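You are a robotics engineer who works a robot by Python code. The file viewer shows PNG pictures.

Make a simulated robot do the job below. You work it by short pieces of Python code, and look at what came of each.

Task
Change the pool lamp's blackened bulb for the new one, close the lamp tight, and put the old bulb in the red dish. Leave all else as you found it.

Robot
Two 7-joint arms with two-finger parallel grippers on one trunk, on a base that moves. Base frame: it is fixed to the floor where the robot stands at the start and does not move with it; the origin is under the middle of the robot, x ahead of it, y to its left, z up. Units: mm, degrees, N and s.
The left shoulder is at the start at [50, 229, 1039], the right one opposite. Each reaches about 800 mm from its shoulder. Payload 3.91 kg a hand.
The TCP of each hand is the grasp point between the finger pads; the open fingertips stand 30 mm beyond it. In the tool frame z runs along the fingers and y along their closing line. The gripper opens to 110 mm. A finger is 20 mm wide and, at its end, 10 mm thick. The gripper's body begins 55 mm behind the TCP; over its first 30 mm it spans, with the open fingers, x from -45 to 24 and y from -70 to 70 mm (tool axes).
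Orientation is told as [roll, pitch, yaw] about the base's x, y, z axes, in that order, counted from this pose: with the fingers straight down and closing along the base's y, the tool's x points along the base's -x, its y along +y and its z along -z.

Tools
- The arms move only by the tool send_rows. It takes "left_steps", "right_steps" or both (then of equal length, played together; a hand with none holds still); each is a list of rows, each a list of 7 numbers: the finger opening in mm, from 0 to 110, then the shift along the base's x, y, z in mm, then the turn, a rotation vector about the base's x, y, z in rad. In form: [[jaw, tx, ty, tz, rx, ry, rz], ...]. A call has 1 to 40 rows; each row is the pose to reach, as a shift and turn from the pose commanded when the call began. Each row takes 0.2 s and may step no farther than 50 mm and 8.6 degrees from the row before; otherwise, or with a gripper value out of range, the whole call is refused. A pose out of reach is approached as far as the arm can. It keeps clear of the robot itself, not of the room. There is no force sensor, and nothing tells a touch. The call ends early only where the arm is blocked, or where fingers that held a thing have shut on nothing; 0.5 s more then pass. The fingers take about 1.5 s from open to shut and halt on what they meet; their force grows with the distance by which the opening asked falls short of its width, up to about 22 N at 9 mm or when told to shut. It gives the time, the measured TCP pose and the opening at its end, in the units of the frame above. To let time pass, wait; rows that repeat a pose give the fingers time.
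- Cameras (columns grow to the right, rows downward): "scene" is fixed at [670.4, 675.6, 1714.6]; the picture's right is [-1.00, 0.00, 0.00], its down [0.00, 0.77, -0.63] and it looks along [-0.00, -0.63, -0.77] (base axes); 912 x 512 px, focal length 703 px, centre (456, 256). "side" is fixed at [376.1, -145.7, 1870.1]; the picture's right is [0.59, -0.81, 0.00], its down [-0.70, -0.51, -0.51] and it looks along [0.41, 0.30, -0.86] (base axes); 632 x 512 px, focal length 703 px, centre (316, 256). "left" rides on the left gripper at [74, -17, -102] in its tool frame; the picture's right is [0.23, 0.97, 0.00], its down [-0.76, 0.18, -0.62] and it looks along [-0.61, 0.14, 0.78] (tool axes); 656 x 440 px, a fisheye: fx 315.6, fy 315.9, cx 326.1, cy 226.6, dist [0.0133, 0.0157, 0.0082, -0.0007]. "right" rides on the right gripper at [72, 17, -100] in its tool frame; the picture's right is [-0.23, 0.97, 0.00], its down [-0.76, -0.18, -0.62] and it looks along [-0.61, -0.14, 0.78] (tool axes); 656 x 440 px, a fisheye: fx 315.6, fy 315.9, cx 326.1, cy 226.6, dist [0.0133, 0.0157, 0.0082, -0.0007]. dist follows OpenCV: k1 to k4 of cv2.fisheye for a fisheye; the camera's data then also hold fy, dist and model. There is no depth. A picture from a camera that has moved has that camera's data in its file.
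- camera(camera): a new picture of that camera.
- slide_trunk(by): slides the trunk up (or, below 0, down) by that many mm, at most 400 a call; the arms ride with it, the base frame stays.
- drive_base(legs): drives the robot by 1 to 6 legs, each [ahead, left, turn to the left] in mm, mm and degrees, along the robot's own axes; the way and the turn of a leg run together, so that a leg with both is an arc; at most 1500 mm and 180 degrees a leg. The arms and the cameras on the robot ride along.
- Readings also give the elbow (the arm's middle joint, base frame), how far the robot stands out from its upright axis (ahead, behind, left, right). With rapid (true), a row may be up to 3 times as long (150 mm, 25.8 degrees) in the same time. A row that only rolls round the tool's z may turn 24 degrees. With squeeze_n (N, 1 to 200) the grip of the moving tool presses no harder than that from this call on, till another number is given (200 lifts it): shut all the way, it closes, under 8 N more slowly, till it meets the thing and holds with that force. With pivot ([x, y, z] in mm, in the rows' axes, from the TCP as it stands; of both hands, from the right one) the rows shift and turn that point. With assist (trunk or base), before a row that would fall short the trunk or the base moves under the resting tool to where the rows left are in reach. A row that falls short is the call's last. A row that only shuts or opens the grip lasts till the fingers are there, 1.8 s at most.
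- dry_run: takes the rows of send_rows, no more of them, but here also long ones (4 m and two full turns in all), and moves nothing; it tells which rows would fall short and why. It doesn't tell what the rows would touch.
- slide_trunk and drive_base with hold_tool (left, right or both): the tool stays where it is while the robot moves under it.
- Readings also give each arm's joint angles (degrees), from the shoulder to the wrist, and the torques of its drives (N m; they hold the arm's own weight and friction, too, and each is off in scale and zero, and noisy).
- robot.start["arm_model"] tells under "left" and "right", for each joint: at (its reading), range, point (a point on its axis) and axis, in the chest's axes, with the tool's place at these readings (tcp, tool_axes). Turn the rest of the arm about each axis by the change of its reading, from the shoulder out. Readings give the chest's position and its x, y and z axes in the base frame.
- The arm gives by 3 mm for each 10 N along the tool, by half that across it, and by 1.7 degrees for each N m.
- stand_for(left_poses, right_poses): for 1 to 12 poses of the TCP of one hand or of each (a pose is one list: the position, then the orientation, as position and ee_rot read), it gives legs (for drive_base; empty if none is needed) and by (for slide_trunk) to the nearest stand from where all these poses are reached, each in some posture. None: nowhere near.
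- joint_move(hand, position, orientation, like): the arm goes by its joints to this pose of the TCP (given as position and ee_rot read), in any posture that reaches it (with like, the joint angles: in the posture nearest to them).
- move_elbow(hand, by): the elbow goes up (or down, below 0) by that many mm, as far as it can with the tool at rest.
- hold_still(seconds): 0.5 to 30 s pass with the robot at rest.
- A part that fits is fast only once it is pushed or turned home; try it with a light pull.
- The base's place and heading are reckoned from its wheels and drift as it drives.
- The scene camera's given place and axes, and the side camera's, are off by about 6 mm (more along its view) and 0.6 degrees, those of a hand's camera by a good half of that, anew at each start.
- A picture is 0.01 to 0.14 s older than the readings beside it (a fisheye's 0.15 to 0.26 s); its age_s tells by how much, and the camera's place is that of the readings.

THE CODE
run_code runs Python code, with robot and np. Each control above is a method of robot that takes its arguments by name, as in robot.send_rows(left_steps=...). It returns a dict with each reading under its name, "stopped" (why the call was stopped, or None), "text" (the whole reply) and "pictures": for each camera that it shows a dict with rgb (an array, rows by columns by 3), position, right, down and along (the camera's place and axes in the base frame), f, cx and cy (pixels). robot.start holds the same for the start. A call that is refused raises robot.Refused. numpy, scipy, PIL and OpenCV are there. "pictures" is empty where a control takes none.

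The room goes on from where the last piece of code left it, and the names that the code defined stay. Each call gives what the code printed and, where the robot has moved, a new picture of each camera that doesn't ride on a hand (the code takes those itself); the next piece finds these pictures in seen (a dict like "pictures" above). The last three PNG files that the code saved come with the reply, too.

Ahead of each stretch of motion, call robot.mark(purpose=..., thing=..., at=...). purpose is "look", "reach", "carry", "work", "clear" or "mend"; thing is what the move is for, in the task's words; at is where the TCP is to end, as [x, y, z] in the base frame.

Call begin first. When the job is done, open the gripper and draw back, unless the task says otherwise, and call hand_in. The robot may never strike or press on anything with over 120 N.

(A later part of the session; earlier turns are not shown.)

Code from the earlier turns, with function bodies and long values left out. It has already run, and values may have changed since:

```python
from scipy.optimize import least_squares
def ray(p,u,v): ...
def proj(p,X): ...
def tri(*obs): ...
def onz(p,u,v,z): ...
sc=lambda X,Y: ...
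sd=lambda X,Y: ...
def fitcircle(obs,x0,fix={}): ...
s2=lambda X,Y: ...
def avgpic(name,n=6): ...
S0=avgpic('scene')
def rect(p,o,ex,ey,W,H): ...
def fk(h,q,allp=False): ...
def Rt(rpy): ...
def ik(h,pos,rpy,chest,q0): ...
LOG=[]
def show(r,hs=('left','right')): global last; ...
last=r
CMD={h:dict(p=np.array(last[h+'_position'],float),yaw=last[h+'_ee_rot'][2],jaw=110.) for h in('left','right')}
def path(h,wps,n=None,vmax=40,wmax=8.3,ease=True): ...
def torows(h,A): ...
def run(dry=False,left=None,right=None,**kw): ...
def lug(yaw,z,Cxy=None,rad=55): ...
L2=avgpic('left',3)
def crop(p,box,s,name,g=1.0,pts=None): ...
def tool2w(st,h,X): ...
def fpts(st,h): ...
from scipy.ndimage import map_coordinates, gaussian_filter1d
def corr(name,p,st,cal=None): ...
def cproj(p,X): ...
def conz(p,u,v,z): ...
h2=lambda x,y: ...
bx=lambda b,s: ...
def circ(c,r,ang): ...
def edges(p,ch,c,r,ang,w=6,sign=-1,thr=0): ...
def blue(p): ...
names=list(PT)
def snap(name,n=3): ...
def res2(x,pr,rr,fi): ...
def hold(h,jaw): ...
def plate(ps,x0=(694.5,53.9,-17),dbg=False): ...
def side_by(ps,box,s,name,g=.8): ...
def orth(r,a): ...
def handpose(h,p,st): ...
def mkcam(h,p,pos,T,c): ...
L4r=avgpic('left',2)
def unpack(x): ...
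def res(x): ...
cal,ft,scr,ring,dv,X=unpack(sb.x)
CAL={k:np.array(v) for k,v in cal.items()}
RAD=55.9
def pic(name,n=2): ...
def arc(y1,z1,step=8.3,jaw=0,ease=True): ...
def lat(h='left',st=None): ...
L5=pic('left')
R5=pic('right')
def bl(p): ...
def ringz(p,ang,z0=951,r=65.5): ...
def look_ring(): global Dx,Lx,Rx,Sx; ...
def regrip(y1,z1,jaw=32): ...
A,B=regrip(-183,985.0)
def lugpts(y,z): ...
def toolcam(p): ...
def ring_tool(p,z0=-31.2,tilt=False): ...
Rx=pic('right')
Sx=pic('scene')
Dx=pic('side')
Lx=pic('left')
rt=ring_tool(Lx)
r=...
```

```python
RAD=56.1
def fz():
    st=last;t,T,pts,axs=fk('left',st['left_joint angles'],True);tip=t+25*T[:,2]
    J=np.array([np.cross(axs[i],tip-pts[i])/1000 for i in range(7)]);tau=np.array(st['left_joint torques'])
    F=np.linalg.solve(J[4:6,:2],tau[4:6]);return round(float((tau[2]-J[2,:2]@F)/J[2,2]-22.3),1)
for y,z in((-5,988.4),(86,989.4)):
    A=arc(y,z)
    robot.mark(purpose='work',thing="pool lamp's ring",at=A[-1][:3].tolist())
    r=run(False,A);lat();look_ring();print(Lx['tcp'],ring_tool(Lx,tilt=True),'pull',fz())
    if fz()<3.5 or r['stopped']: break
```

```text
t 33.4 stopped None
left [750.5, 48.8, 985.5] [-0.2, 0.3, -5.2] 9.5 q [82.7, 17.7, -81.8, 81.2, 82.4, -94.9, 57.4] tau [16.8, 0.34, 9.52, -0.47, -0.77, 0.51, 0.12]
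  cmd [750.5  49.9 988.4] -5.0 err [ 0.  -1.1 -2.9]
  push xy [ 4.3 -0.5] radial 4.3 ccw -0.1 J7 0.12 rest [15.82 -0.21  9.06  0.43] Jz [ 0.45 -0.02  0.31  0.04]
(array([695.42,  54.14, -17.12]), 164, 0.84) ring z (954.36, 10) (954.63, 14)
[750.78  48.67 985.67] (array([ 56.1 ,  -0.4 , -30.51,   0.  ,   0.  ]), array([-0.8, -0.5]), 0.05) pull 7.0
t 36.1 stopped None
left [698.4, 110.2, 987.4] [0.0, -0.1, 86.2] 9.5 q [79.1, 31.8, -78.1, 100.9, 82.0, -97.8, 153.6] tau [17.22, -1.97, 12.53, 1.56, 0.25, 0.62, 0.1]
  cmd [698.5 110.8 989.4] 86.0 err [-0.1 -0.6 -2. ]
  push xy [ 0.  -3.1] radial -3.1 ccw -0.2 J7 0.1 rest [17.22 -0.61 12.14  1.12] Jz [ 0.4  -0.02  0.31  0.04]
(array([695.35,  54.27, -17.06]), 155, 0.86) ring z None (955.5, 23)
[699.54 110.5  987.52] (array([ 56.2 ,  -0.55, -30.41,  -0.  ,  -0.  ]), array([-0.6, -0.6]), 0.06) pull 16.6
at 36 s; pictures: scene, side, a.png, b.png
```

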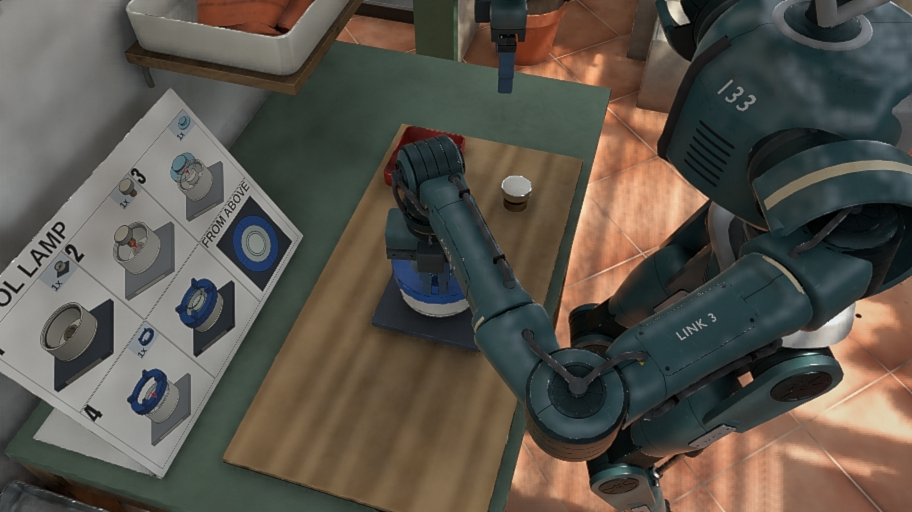

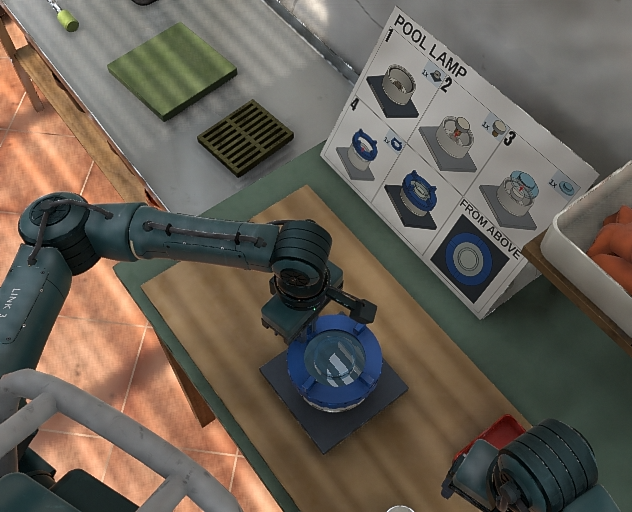

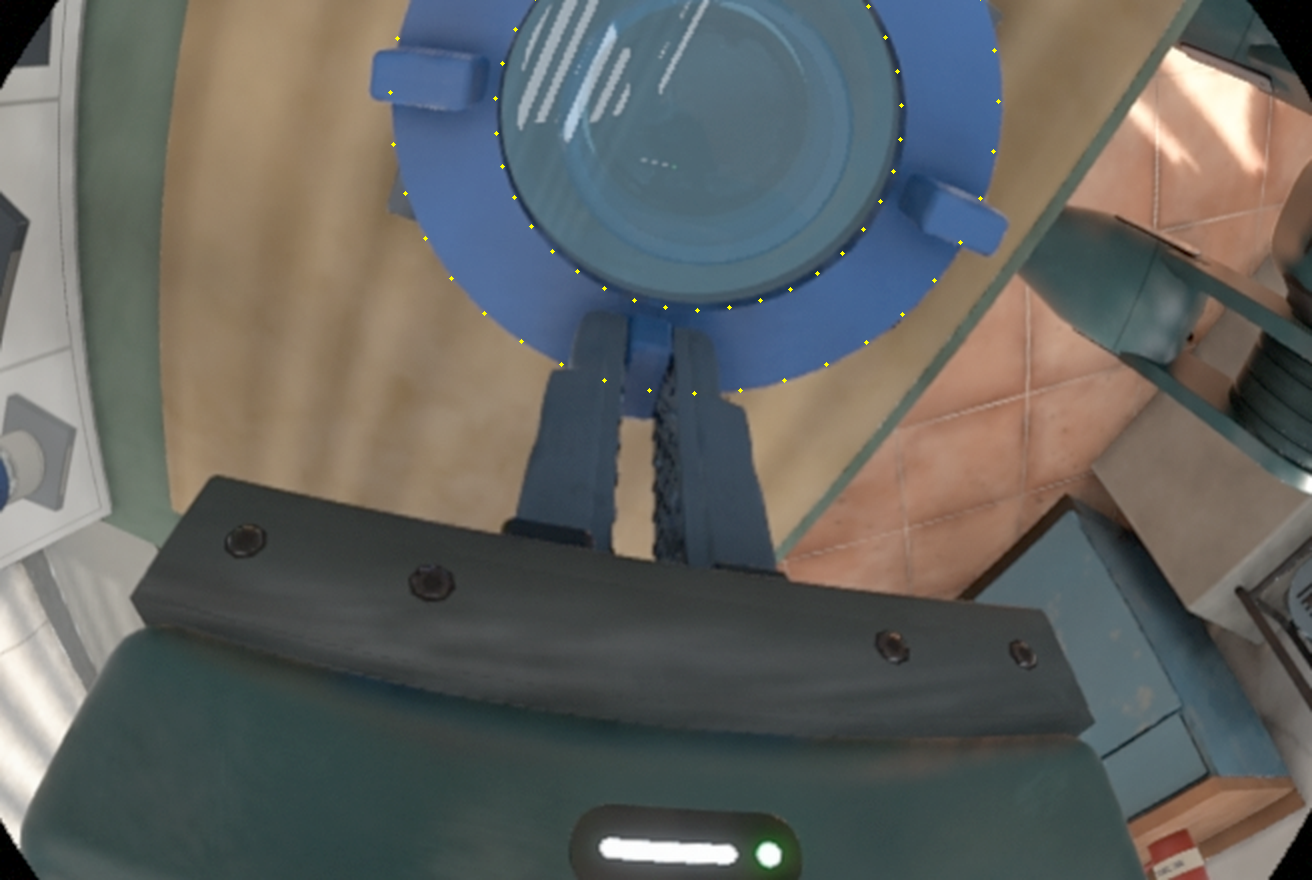

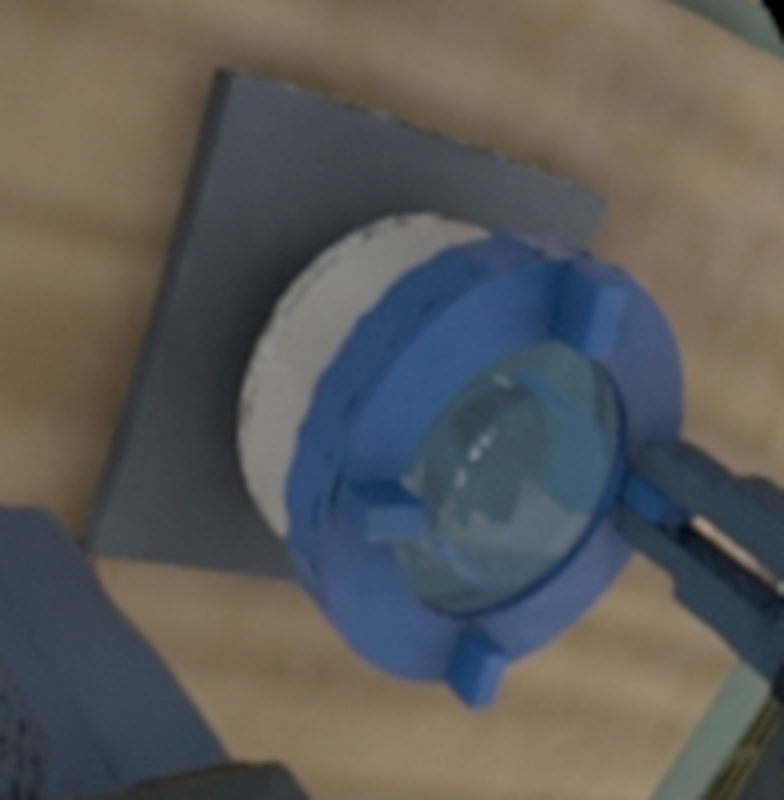

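```python
A,B=regrip(-184.5,988.6)
robot.mark(purpose='reach',thing="pool lamp's ring",at=B[-1][:3].tolist())
r=run(False,np.vstack([A,B[:-1]]),rapid=True);lat();Lx=pic('left');print(ring_tool(Lx),Lx['tcp'],fz())
r=run(False,B[-1:]);lat();Lx=pic('left');rt=ring_tool(Lx);print(rt,Lx['tcp'],fz())
if 8<r['left_gripper_width']<11 and abs(rt[0][0]-RAD)<1.5:
    for y,z in((-95,990.6),(-5,991.8)):
        A=arc(y,z)
        robot.mark(purpose='work',thing="pool lamp's ring",at=A[-1][:3].tolist())
        r=run(False,A);lat();look_ring();print(Lx['tcp'],ring_tool(Lx,tilt=True),'pull',fz())
        if fz()<3 or r['stopped']: break
```

```text
t 41.6 stopped None
left [639.9, 58.3, 987.9] [-0.1, 0.2, 175.6] 32.5 q [82.9, 26.7, -84.1, 110.0, 84.8, -94.8, -101.8] tau [11.62, -0.75, 6.77, -0.02, -0.03, -0.01, 0.0]
  cmd [638.7  59.2 988.6] -184.5 err [ 1.2 -0.9 -0.7]
  push xy [0.1 0.1] radial -0.1 ccw -0.1 J7 0.0 rest [11.59 -0.8   6.76  0.02] Jz [ 0.34 -0.02  0.31  0.03]
(array([ 55.21,   1.21, -32.87]), array([ 0.1, -0.3]), 0.17) [640.3   58.46 987.79] -0.2
t 42.4 stopped None
left [639.9, 58.3, 987.9] [-0.1, 0.2, 175.7] 9.4 q [82.9, 26.7, -84.1, 110.0, 84.8, -94.8, -101.8] tau [11.67, -0.23, 6.89, 0.46, 0.03, 0.14, -0.07]
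  cmd [638.7  59.2 988.6] -184.5 err [ 1.2 -0.9 -0.7]
  push xy [-0.1 -0.7] radial 0.0 ccw 0.7 J7 -0.07 rest [11.68  0.02  6.79  0.4 ] Jz [ 0.34 -0.02  0.31  0.03]
(array([ 55.1 ,   0.76, -31.63]), array([0.8, 0.4]), 0.15) [640.31  58.46 987.74] -0.1
t 45.2 stopped None
left [690.6, -0.7, 989.8] [-0.2, 0.2, -94.5] 9.3 q [81.5, 13.5, -81.3, 90.9, 81.9, -97.0, -18.4] tau [14.61, -2.67, 9.04, 0.92, -0.17, 0.55, -0.03]
  cmd [689.7  -1.1 990.6] -95.0 err [ 0.9  0.4 -0.8]
  push xy [ 1.4 -2.3] radial 2.2 ccw 1.6 J7 -0.03 rest [14.3  -2.02  8.55  1.02] Jz [ 0.39 -0.03  0.31  0.04]
(array([695.53,  54.09, -16.96]), 156, 0.78) ring z (957.36, 22) None
[690.84  -1.14 989.68] (array([ 55.81,   0.32, -31.79,   0.02,   0.01]), array([ 0.6, -0.8]), 0.14) pull 5.0
t 47.9 stopped None
left [749.3, 49.4, 990.5] [0.3, 0.4, -5.0] 9.5 q [79.9, 16.9, -77.0, 81.1, 79.0, -98.7, 57.2] tau [14.54, -0.69, 7.65, 0.64, -0.57, 0.8, 0.11]
  cmd [750.5  49.9 991.8] -5.0 err [-1.2 -0.5 -1.3]
  push xy [ 4.1 -2. ] radial 4.3 ccw -1.7 J7 0.11 rest [13.62 -0.43  6.98  1.15] Jz [ 0.45 -0.03  0.3   0.06]
(array([695.47,  54.07, -17.11]), 163, 0.88) ring z (958.16, 11) (957.72, 14)
[750.68  49.05 989.96] (array([ 57.45,   0.98, -32.33,   0.04,   0.02]), array([-0.9, -2.9]), 0.28) pull 0.8
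at 48 s; pictures: scene, side, a.png, b.png
```

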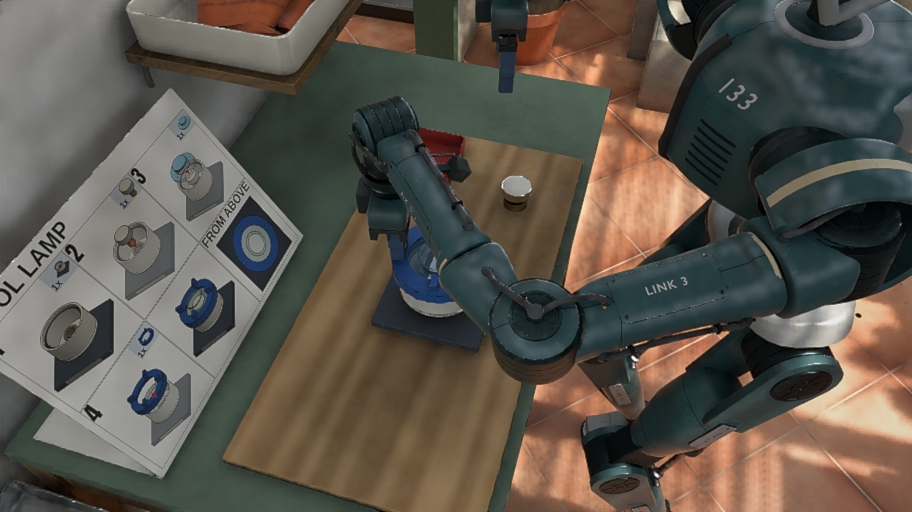

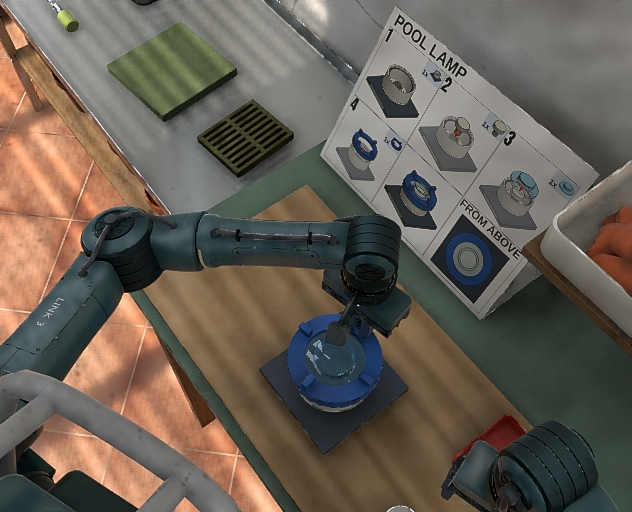

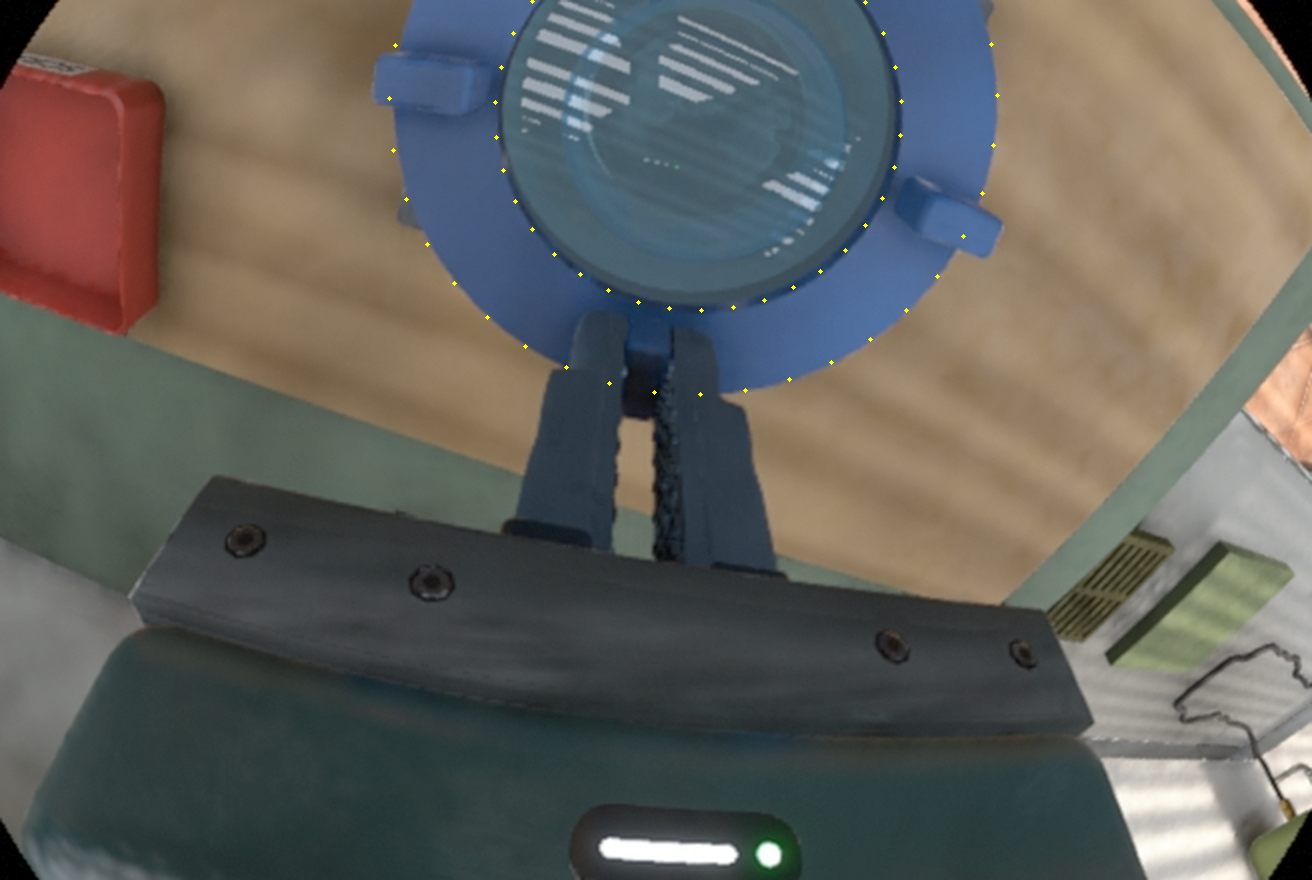

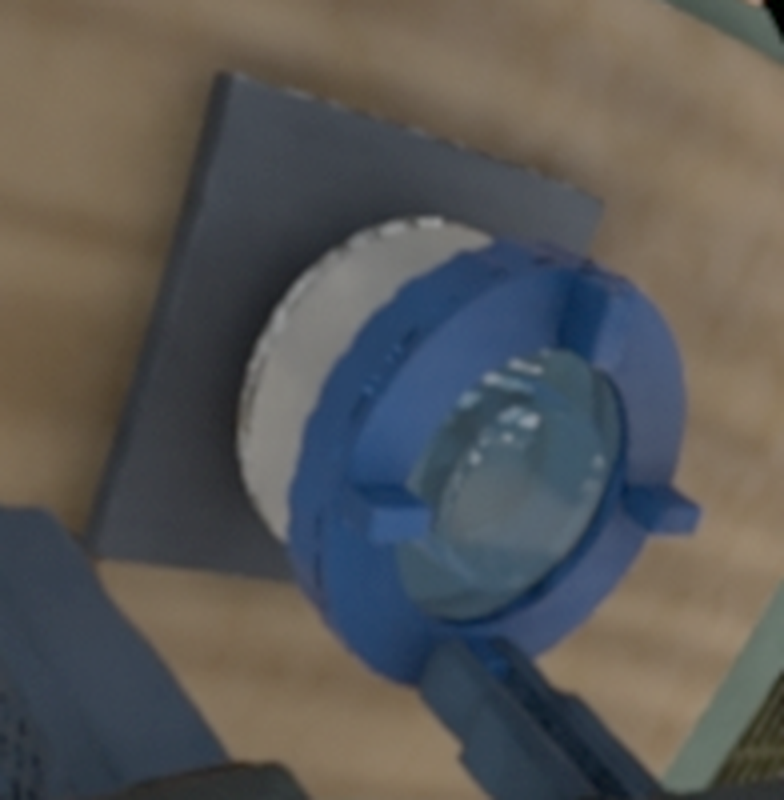

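```python
def ring_tool(p,z0=-31.2,tilt=False):
    q=toolcam(p);c=np.array([55.9,0,z0]);an=np.array([a for a in range(0,360,2) if 13<a%90<77 and abs(a-180)>28])
    for w in(6,3):
        eo=edges(q,blue(q),c,65.5,an,w=w,thr=.3)
        ro=[ray(q,u-.5,v-.5) for u,v in eo];D=np.array([d for o,d in ro]);o=ro[0][0]
        def f(x):
            X=o+D*((x[2]-o[2])/D[:,2])[:,None];return np.linalg.norm(X-x[:3],axis=1)-65.5
        s=least_squares(f,c,loss='soft_l1',f_scale=.2);c=s.x[:3]
    out=[]
    for a0 in(90,270):
        aa=np.arange(a0-14,a0+14,.1);uv=cproj(q,circ(c+[0,0,14],63,aa));b=map_coordinates(blue(q),[uv[:,1]-.5,uv[:,0]-.5],order=1)
        w=b>(b.max()+b.min())/2;out.append(aa[w].mean()-a0)
    return s.x.round(2),np.round(out,1),round(float(np.median(abs(s.fun))),2)
print(ring_tool(L5),ring_tool(Lx))
A=arc(10,995.5)
robot.mark(purpose='work',thing="pool lamp's ring",at=A[-1][:3].tolist())
r=run(False,A);lat();look_ring();print(Lx['tcp'],ring_tool(Lx),'pull',fz())
```

```text
(array([ 56.07,  -0.3 , -31.2 ]), array([ 0.4, -0.6]), 0.1) (array([ 54.82,  -0.52, -31.88]), array([-1.1, -0.5]), 0.02)
t 48.8 stopped None
left [752.4, 62.6, 994.9] [0.4, 0.4, 10.2] 9.5 q [79.5, 18.7, -75.4, 82.2, 78.7, -100.1, 71.3] tau [14.01, -0.89, 6.93, 0.43, -0.3, 0.33, 0.08]
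  cmd [749.8  64.5 995.5] 10.0 err [ 2.6 -1.9 -0.6]
  push xy [ 2.  -0.7] radial 1.8 ccw -1.0 J7 0.08 rest [13.58 -0.89  6.65  0.71] Jz [ 0.45 -0.03  0.3   0.06]
(array([695.46,  54.13, -16.98]), 161, 0.92) ring z None (963.09, 11)
[752.47  62.29 995.06] (array([ 54.78,  -0.54, -31.94]), array([-0.9, -0.4]), 0.01) pull -0.3
at 49 s; pictures: scene, side, a.png, b.png
```

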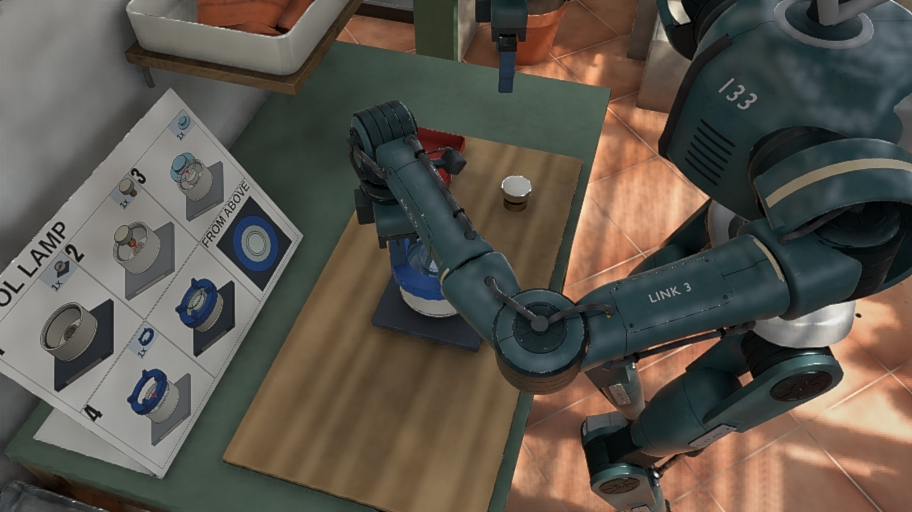

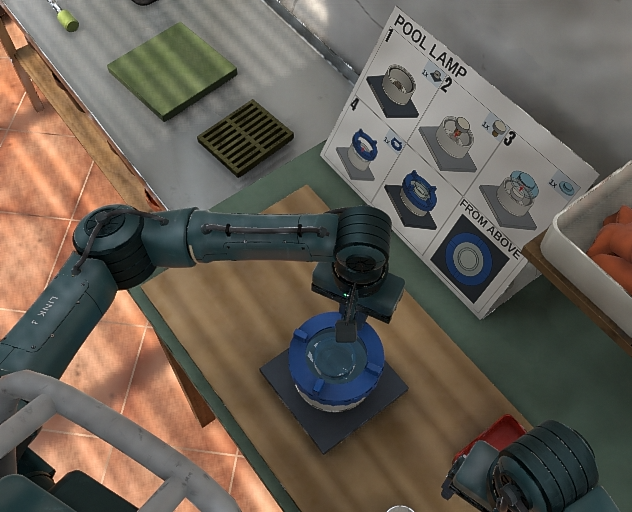

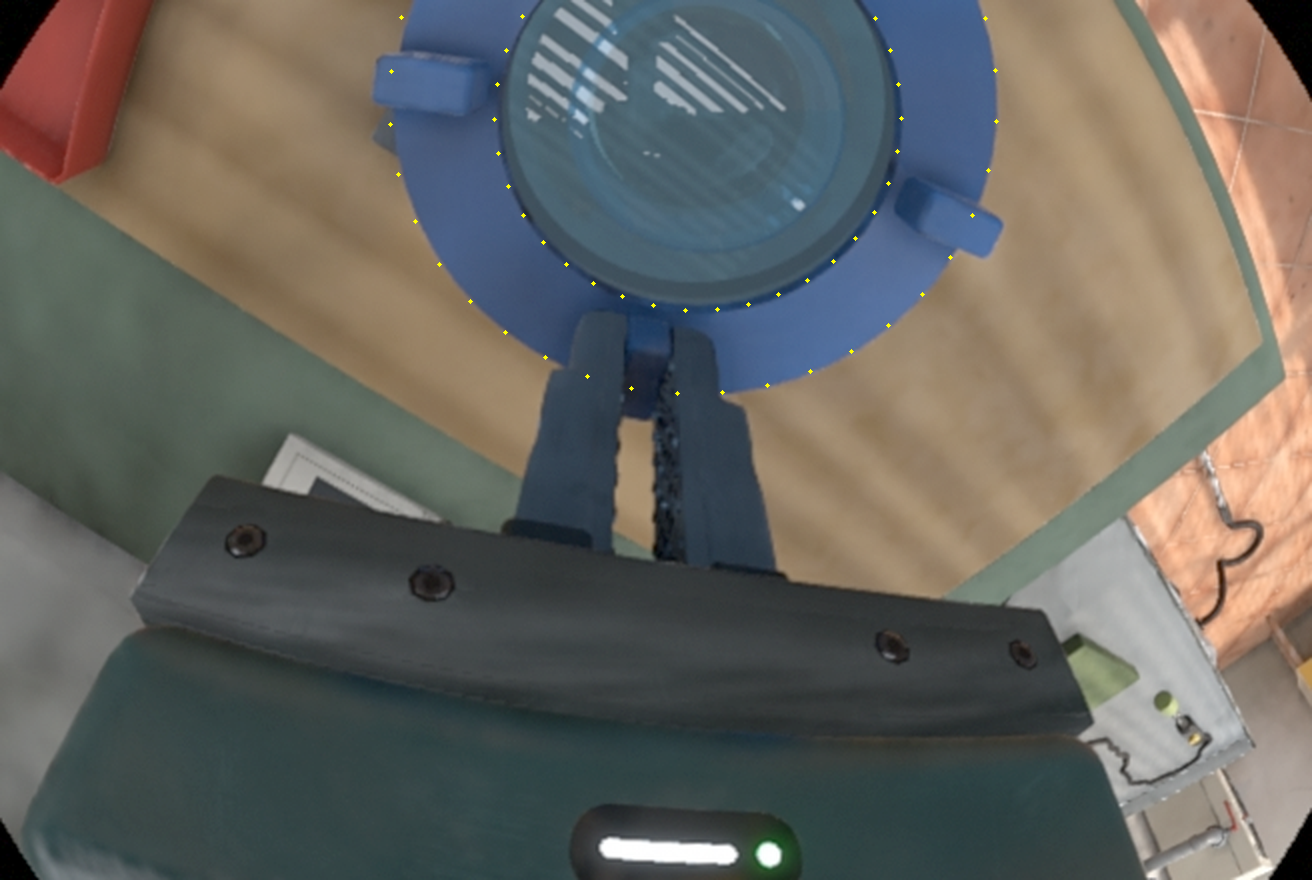

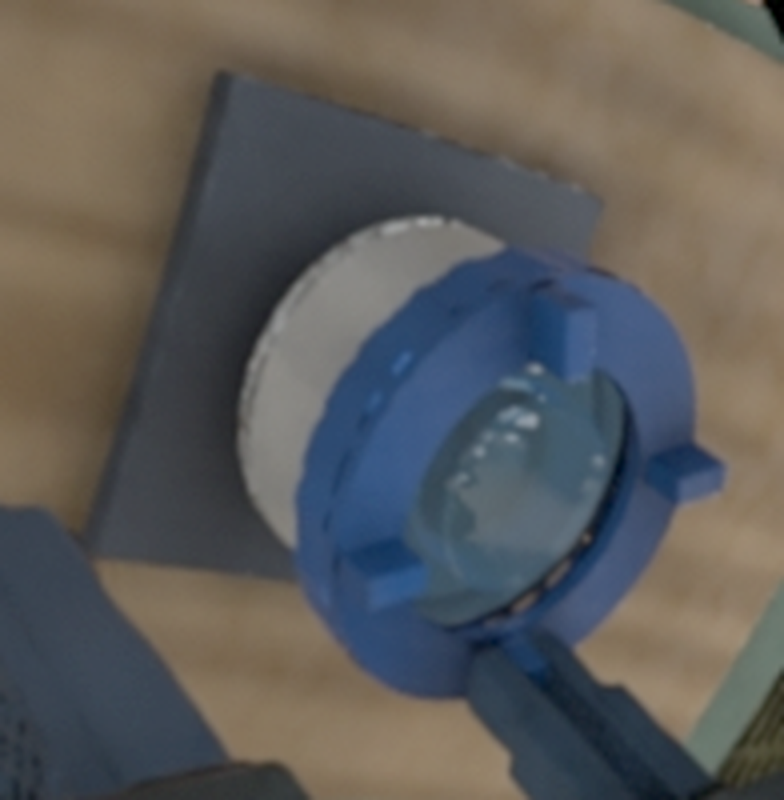

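```python
def catpath(h,parts):
    sv=dict(CMD[h]);out=[]
    for wps,kw in parts:
        A=path(h,wps,**kw);out.append(A);CMD[h]=dict(p=A[-1][:3].copy(),yaw=A[-1][3],jaw=A[-1][4])
    CMD[h]=sv;return np.vstack(out)
p0=CMD['left']['p'].copy();RINGOFF=dict(CMD['left'])
CMD['right']['p']=np.array([599.2,-214.8,1101.1])
A=np.array([np.r_[p0+[-1,.4,dz],10,0] for dz in(4,10,18,28,40)])
sv=dict(CMD['left']);CMD['left']=dict(p=A[-1][:3],yaw=10,jaw=0)
A=np.vstack([A,path('left',[([750,110,1045],10,0),([755,230,1025],10,0),([760,310,975],10,0)],n=12)]);CMD['left']=sv
B=np.vstack([np.repeat(hold('right',90),5,0),path('right',[([695,54,1030],-60,84)],n=12)])
print(np.linalg.norm(A[:,:2]-B[:,:2],axis=1).round());run(True,A,B)
robot.mark(purpose='carry',thing="pool lamp's ring",at=A[-1][:3].tolist())
r=run(False,A,B)
Lx=pic('left');print(ring_tool(Lx),fz());R6=pic('right');S6=pic('scene');D6=pic('side');print(R6['tcp'])
crop(Lx,(0,0,656,440),2,'a.png',.7);crop(R6,(0,0,656,440),2,'b.png',.7);side_by([S6],(365,210,515,360),6,'c.png')
```

```text
[317. 317. 317. 317. 317. 315. 310. 305. 302. 298. 295. 291. 285. 279. 273. 267. 264.]
every row is in reach
t 52.7 stopped None
left [760.7, 308.2, 976.1] [0.1, 0.0, 10.2] 9.2 q [78.5, 51.4, -77.4, 86.8, 82.5, -93.3, 44.3] tau [12.08, 0.88, 6.91, 0.22, -0.04, -0.02, -0.02]
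right [697.2, 54.6, 1028.3] [-0.3, 0.0, -59.9] 85.3 q [99.7, 4.3, -97.0, 81.1, -79.2, 85.6, -44.2] tau [12.03, 0.68, 6.91, -0.13, -0.02, 0.01, 0.09]
  cmd [760. 310. 975.] 10.0 err [ 0.7 -1.8  1.1]
  cmd [ 695.   54. 1030.] -60.0 err [ 2.2  0.6 -1.7]
(array([ 54.74,  -0.27, -31.98]), array([-0.8, -0.1]), 0.01) -0.3
[ 696.43   54.84 1028.77]
at 53 s; pictures: scene, side, a.png, b.png, c.png
```

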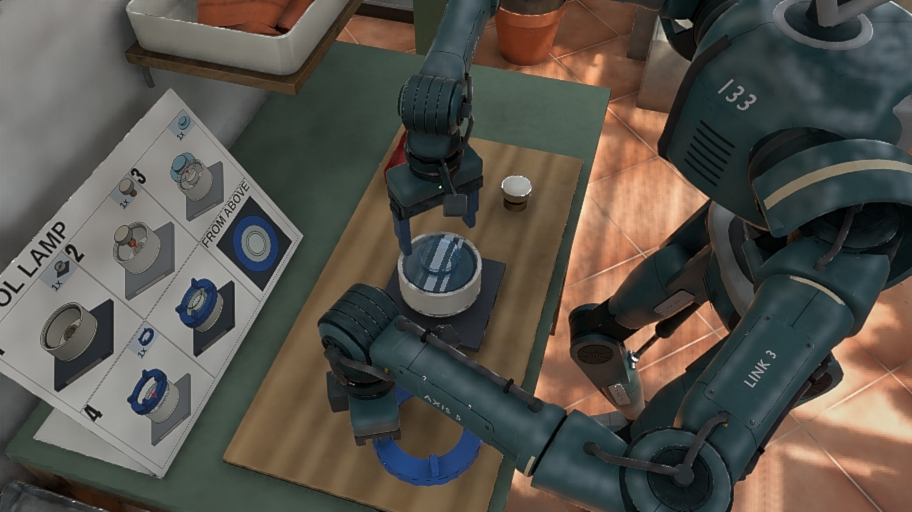

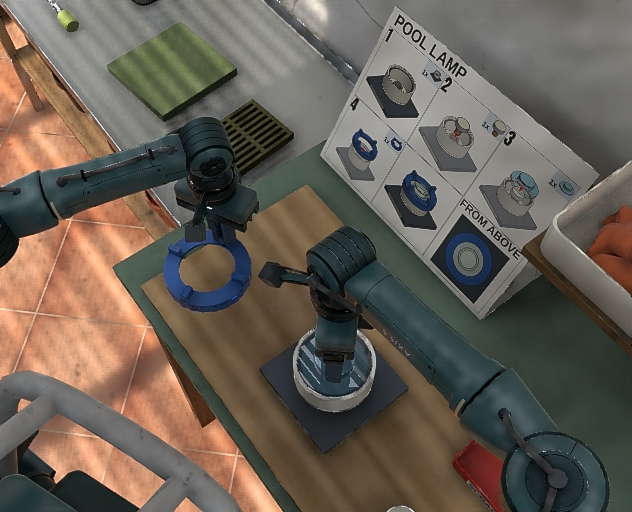

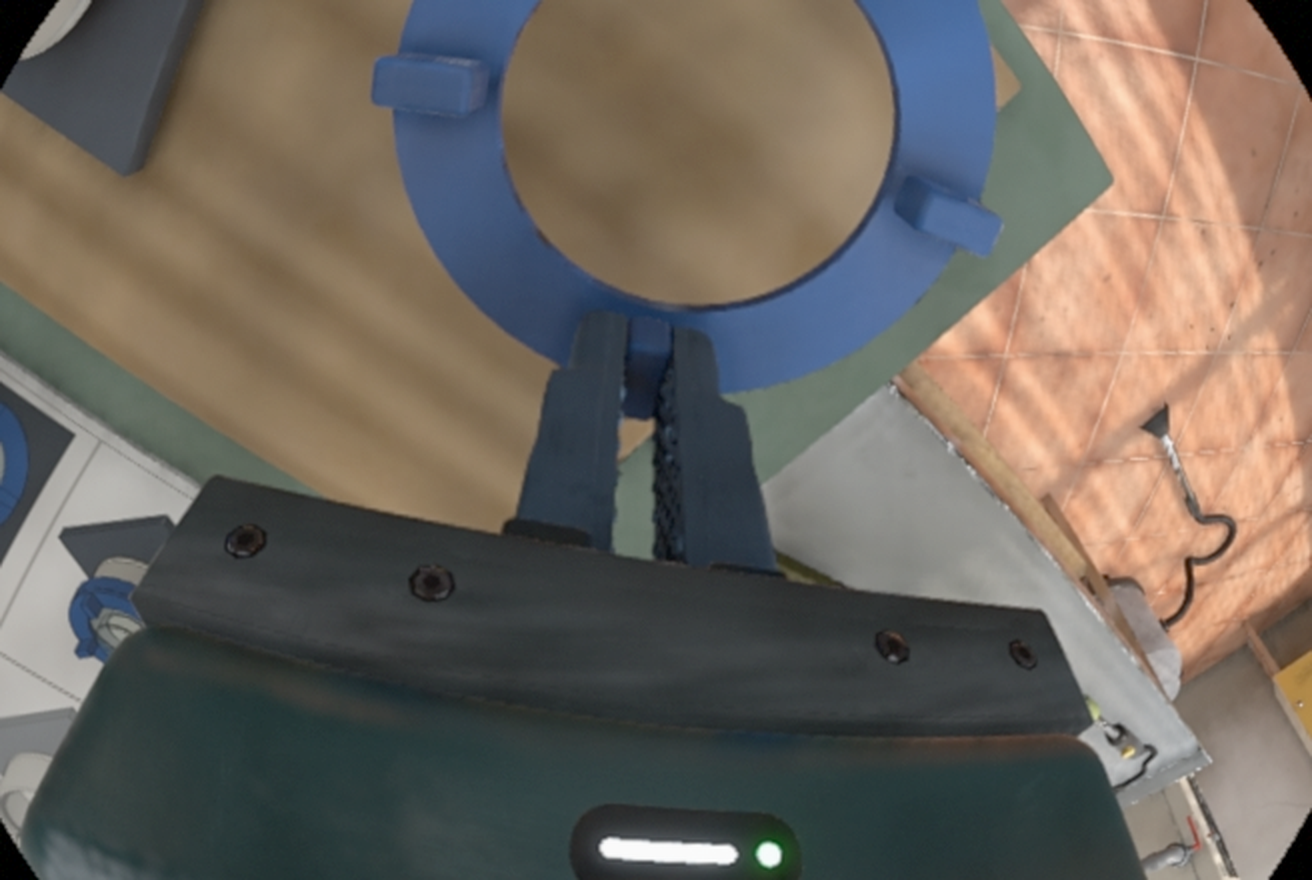

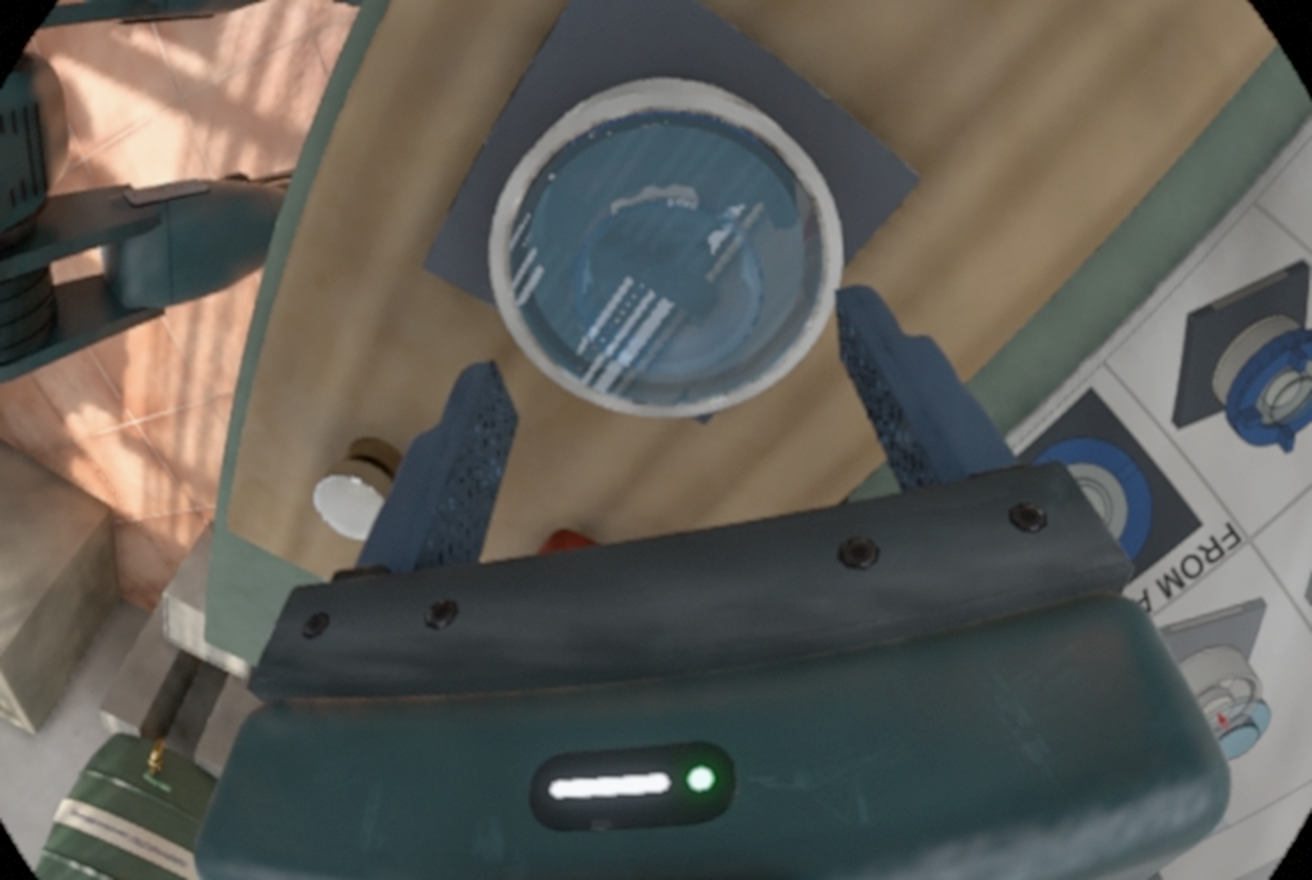

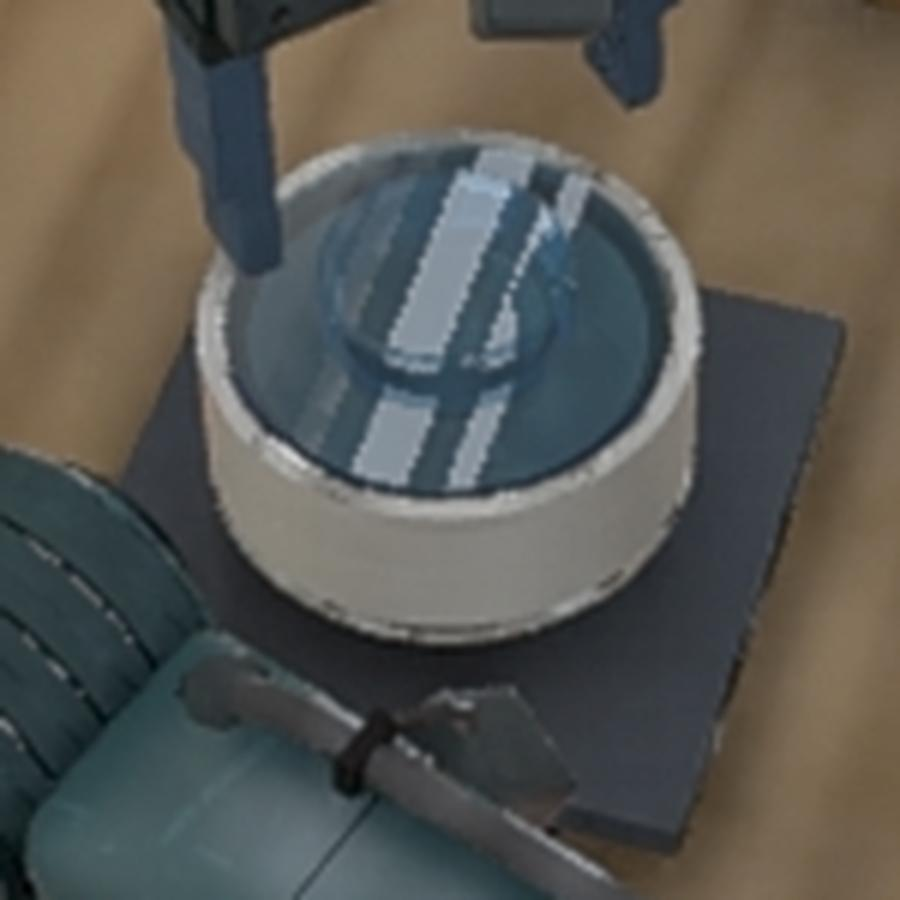

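```python
C0=np.array([695.2,54.4]);a10=np.arange(0,360,10)
def cc(z,r,c=None,a=a10): return circ(np.r_[C0 if c is None else c[:2],z],r,a)
crop(R6,(230,25,440,225),6,'a.png',.9,np.vstack([cc(943,58),cc(957,30)]))
crop(S6,(385,215,495,325),10,'b.png',.9,np.vstack([cc(943,58),cc(957,30)]))
crop(D6,(280,310,390,420),10,'c.png',.9,np.vstack([cc(943,58),cc(957,30)]))
```

```text
at 53 s; pictures: a.png, b.png, c.png
```

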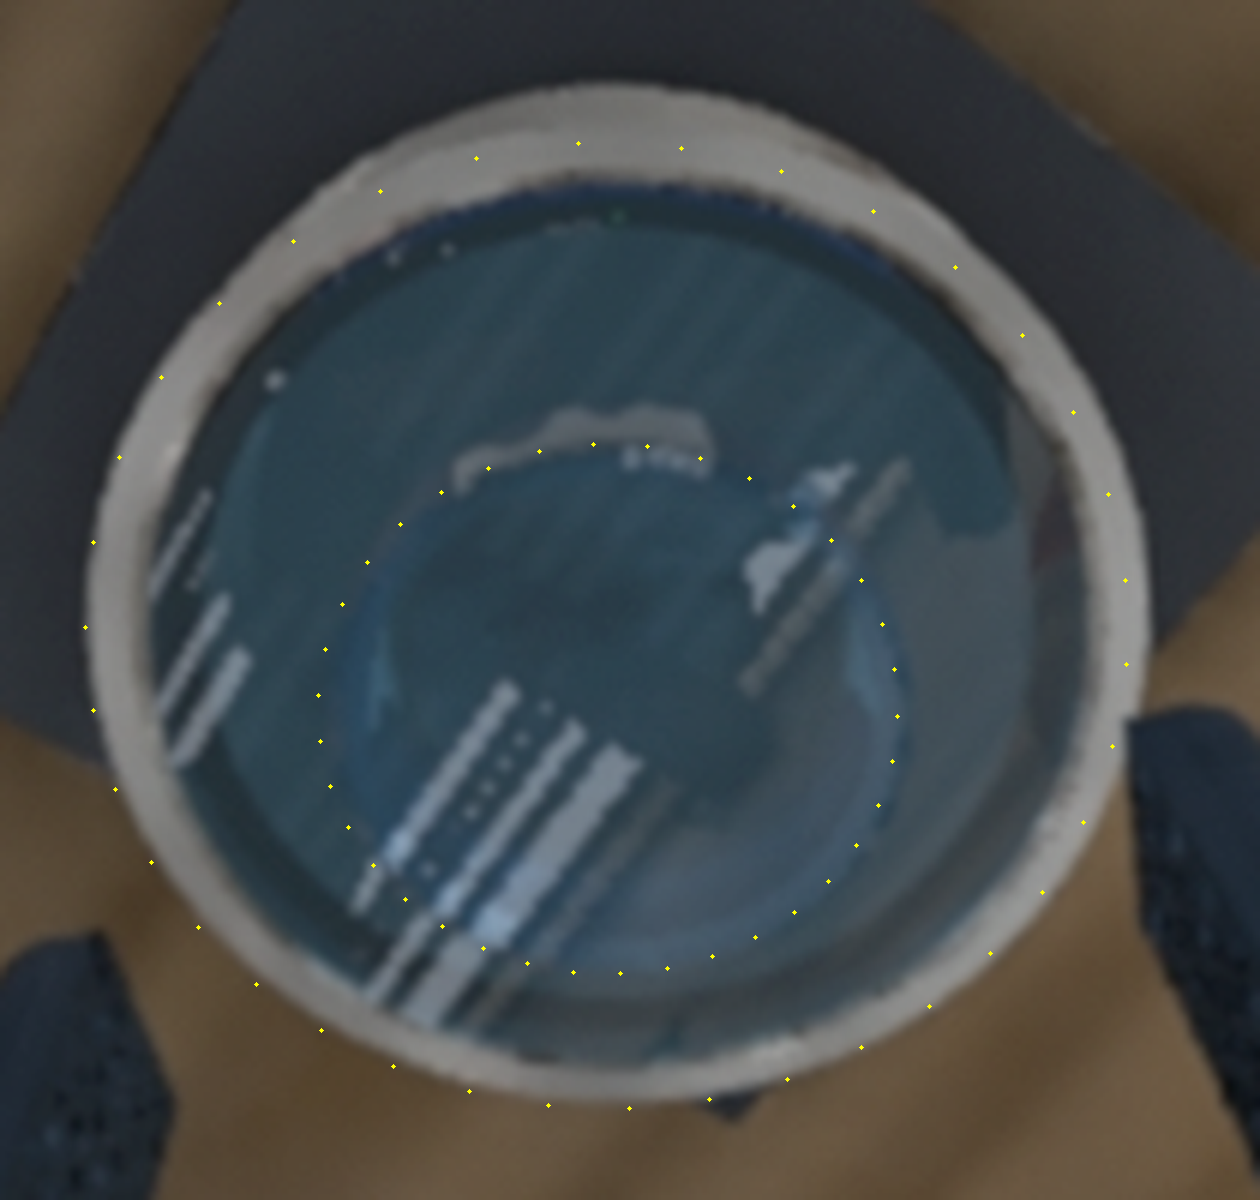

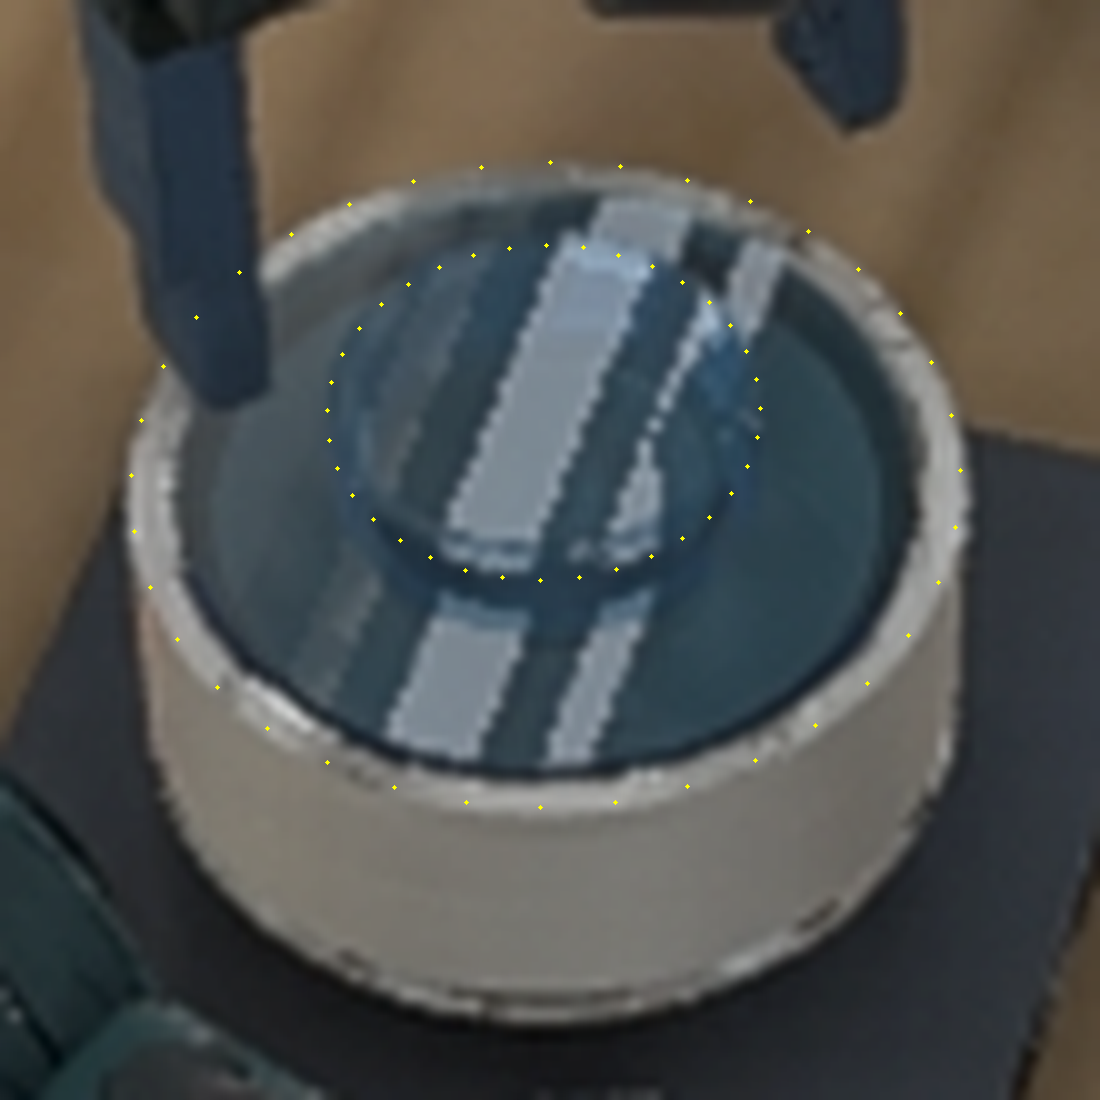

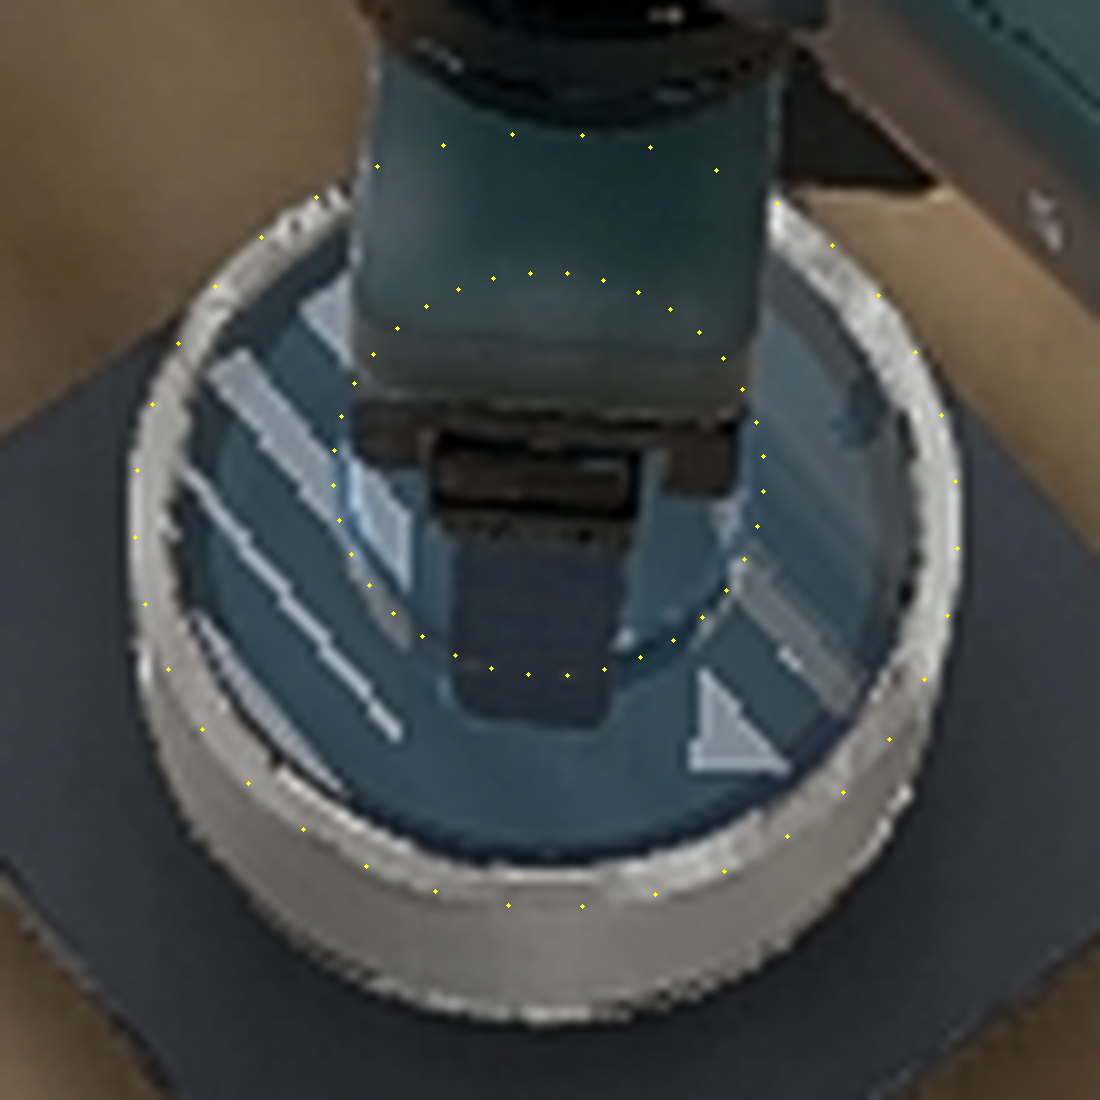

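```python
def gray(p): return p['rgb'].astype(float).mean(2)
def fit_tool(p,ch,c,r,an,sign=-1,thr=.3,fixz=False,w0=5,freer=False):
    q=toolcam(p);c=np.array(c,float)
    for w in(w0,2.5):
        e=edges(q,ch,c,r,an,w=w,sign=sign,thr=thr)
        ro=[ray(q,u-.5,v-.5) for u,v in e];D=np.array([d for o,d in ro]);o=ro[0][0]
        def f(x):
            z=c[2] if fixz else x[2];X=o+D*((z-o[2])/D[:,2])[:,None];return np.linalg.norm(X[:,:2]-x[:2],axis=1)-(x[3] if freer else r)
        s=least_squares(f,np.r_[c,r],loss='soft_l1',f_scale=.2);c=np.r_[s.x[:2],c[2] if fixz else s.x[2]]
        if freer: r=s.x[3]
    return c.round(2),round(float(r),2),len(e),round(float(np.median(abs(s.fun))),2)
bch=lambda p:p['rgb'][...,2].astype(float)
print(fit_tool(R6,bch(R6),[0,0,-86],58.5,np.arange(70,265,3)),fit_tool(R6,bch(R6),[0,0,-86.5],58.5,np.arange(70,265,3),fixz=True,freer=True))
print('inner',fit_tool(R6,R6['rgb'][...,0].astype(float),[0,0,-85],52,np.arange(0,360,3),sign=1,fixz=True,freer=True))
CR=np.array([694.8,54.6])
robot.mark(purpose='reach',thing="pool lamp's lens",at=[*CR,978])
r=run(False,right=path('right',[([*CR,978],-60,76)],n=4))
R7=pic('right');print(R7['tcp'],fit_tool(R7,R7['rgb'][...,0].astype(float),[0,0,-34],52,np.r_[np.arange(-70,70,3),np.arange(150,210,3)],sign=1))
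crop(R7,(0,0,656,440),2,'a.png',.8,np.vstack([cc(942,58.5),cc(957,30)]));side_by([pic('scene')],(365,200,515,340),6,'c.png')
```

```text
(array([  2.1 ,  -1.04, -84.59]), 58.5, 65, 0.09) (array([  1.37,  -0.91, -86.5 ]), 59.07, 65, 0.07)
inner (array([  1.5,  -1.1, -85. ]), 52.49, 120, 0.46)
t 53.9 stopped None
right [696.0, 56.3, 975.4] [0.1, -0.1, -59.9] 77.4 q [95.7, 3.6, -101.4, 81.5, -82.8, 80.0, -43.3] tau [11.48, 0.27, 6.31, -0.32, -0.07, -0.07, 0.0]
  cmd [694.8  54.6 978. ] -60.0 err [ 1.2  1.7 -2.6]
[695.71  56.33 976.13] (array([  0.65,   0.22, -33.7 ]), 52.0, 67, 0.19)
at 54 s; pictures: scene, side, a.png, c.png
```

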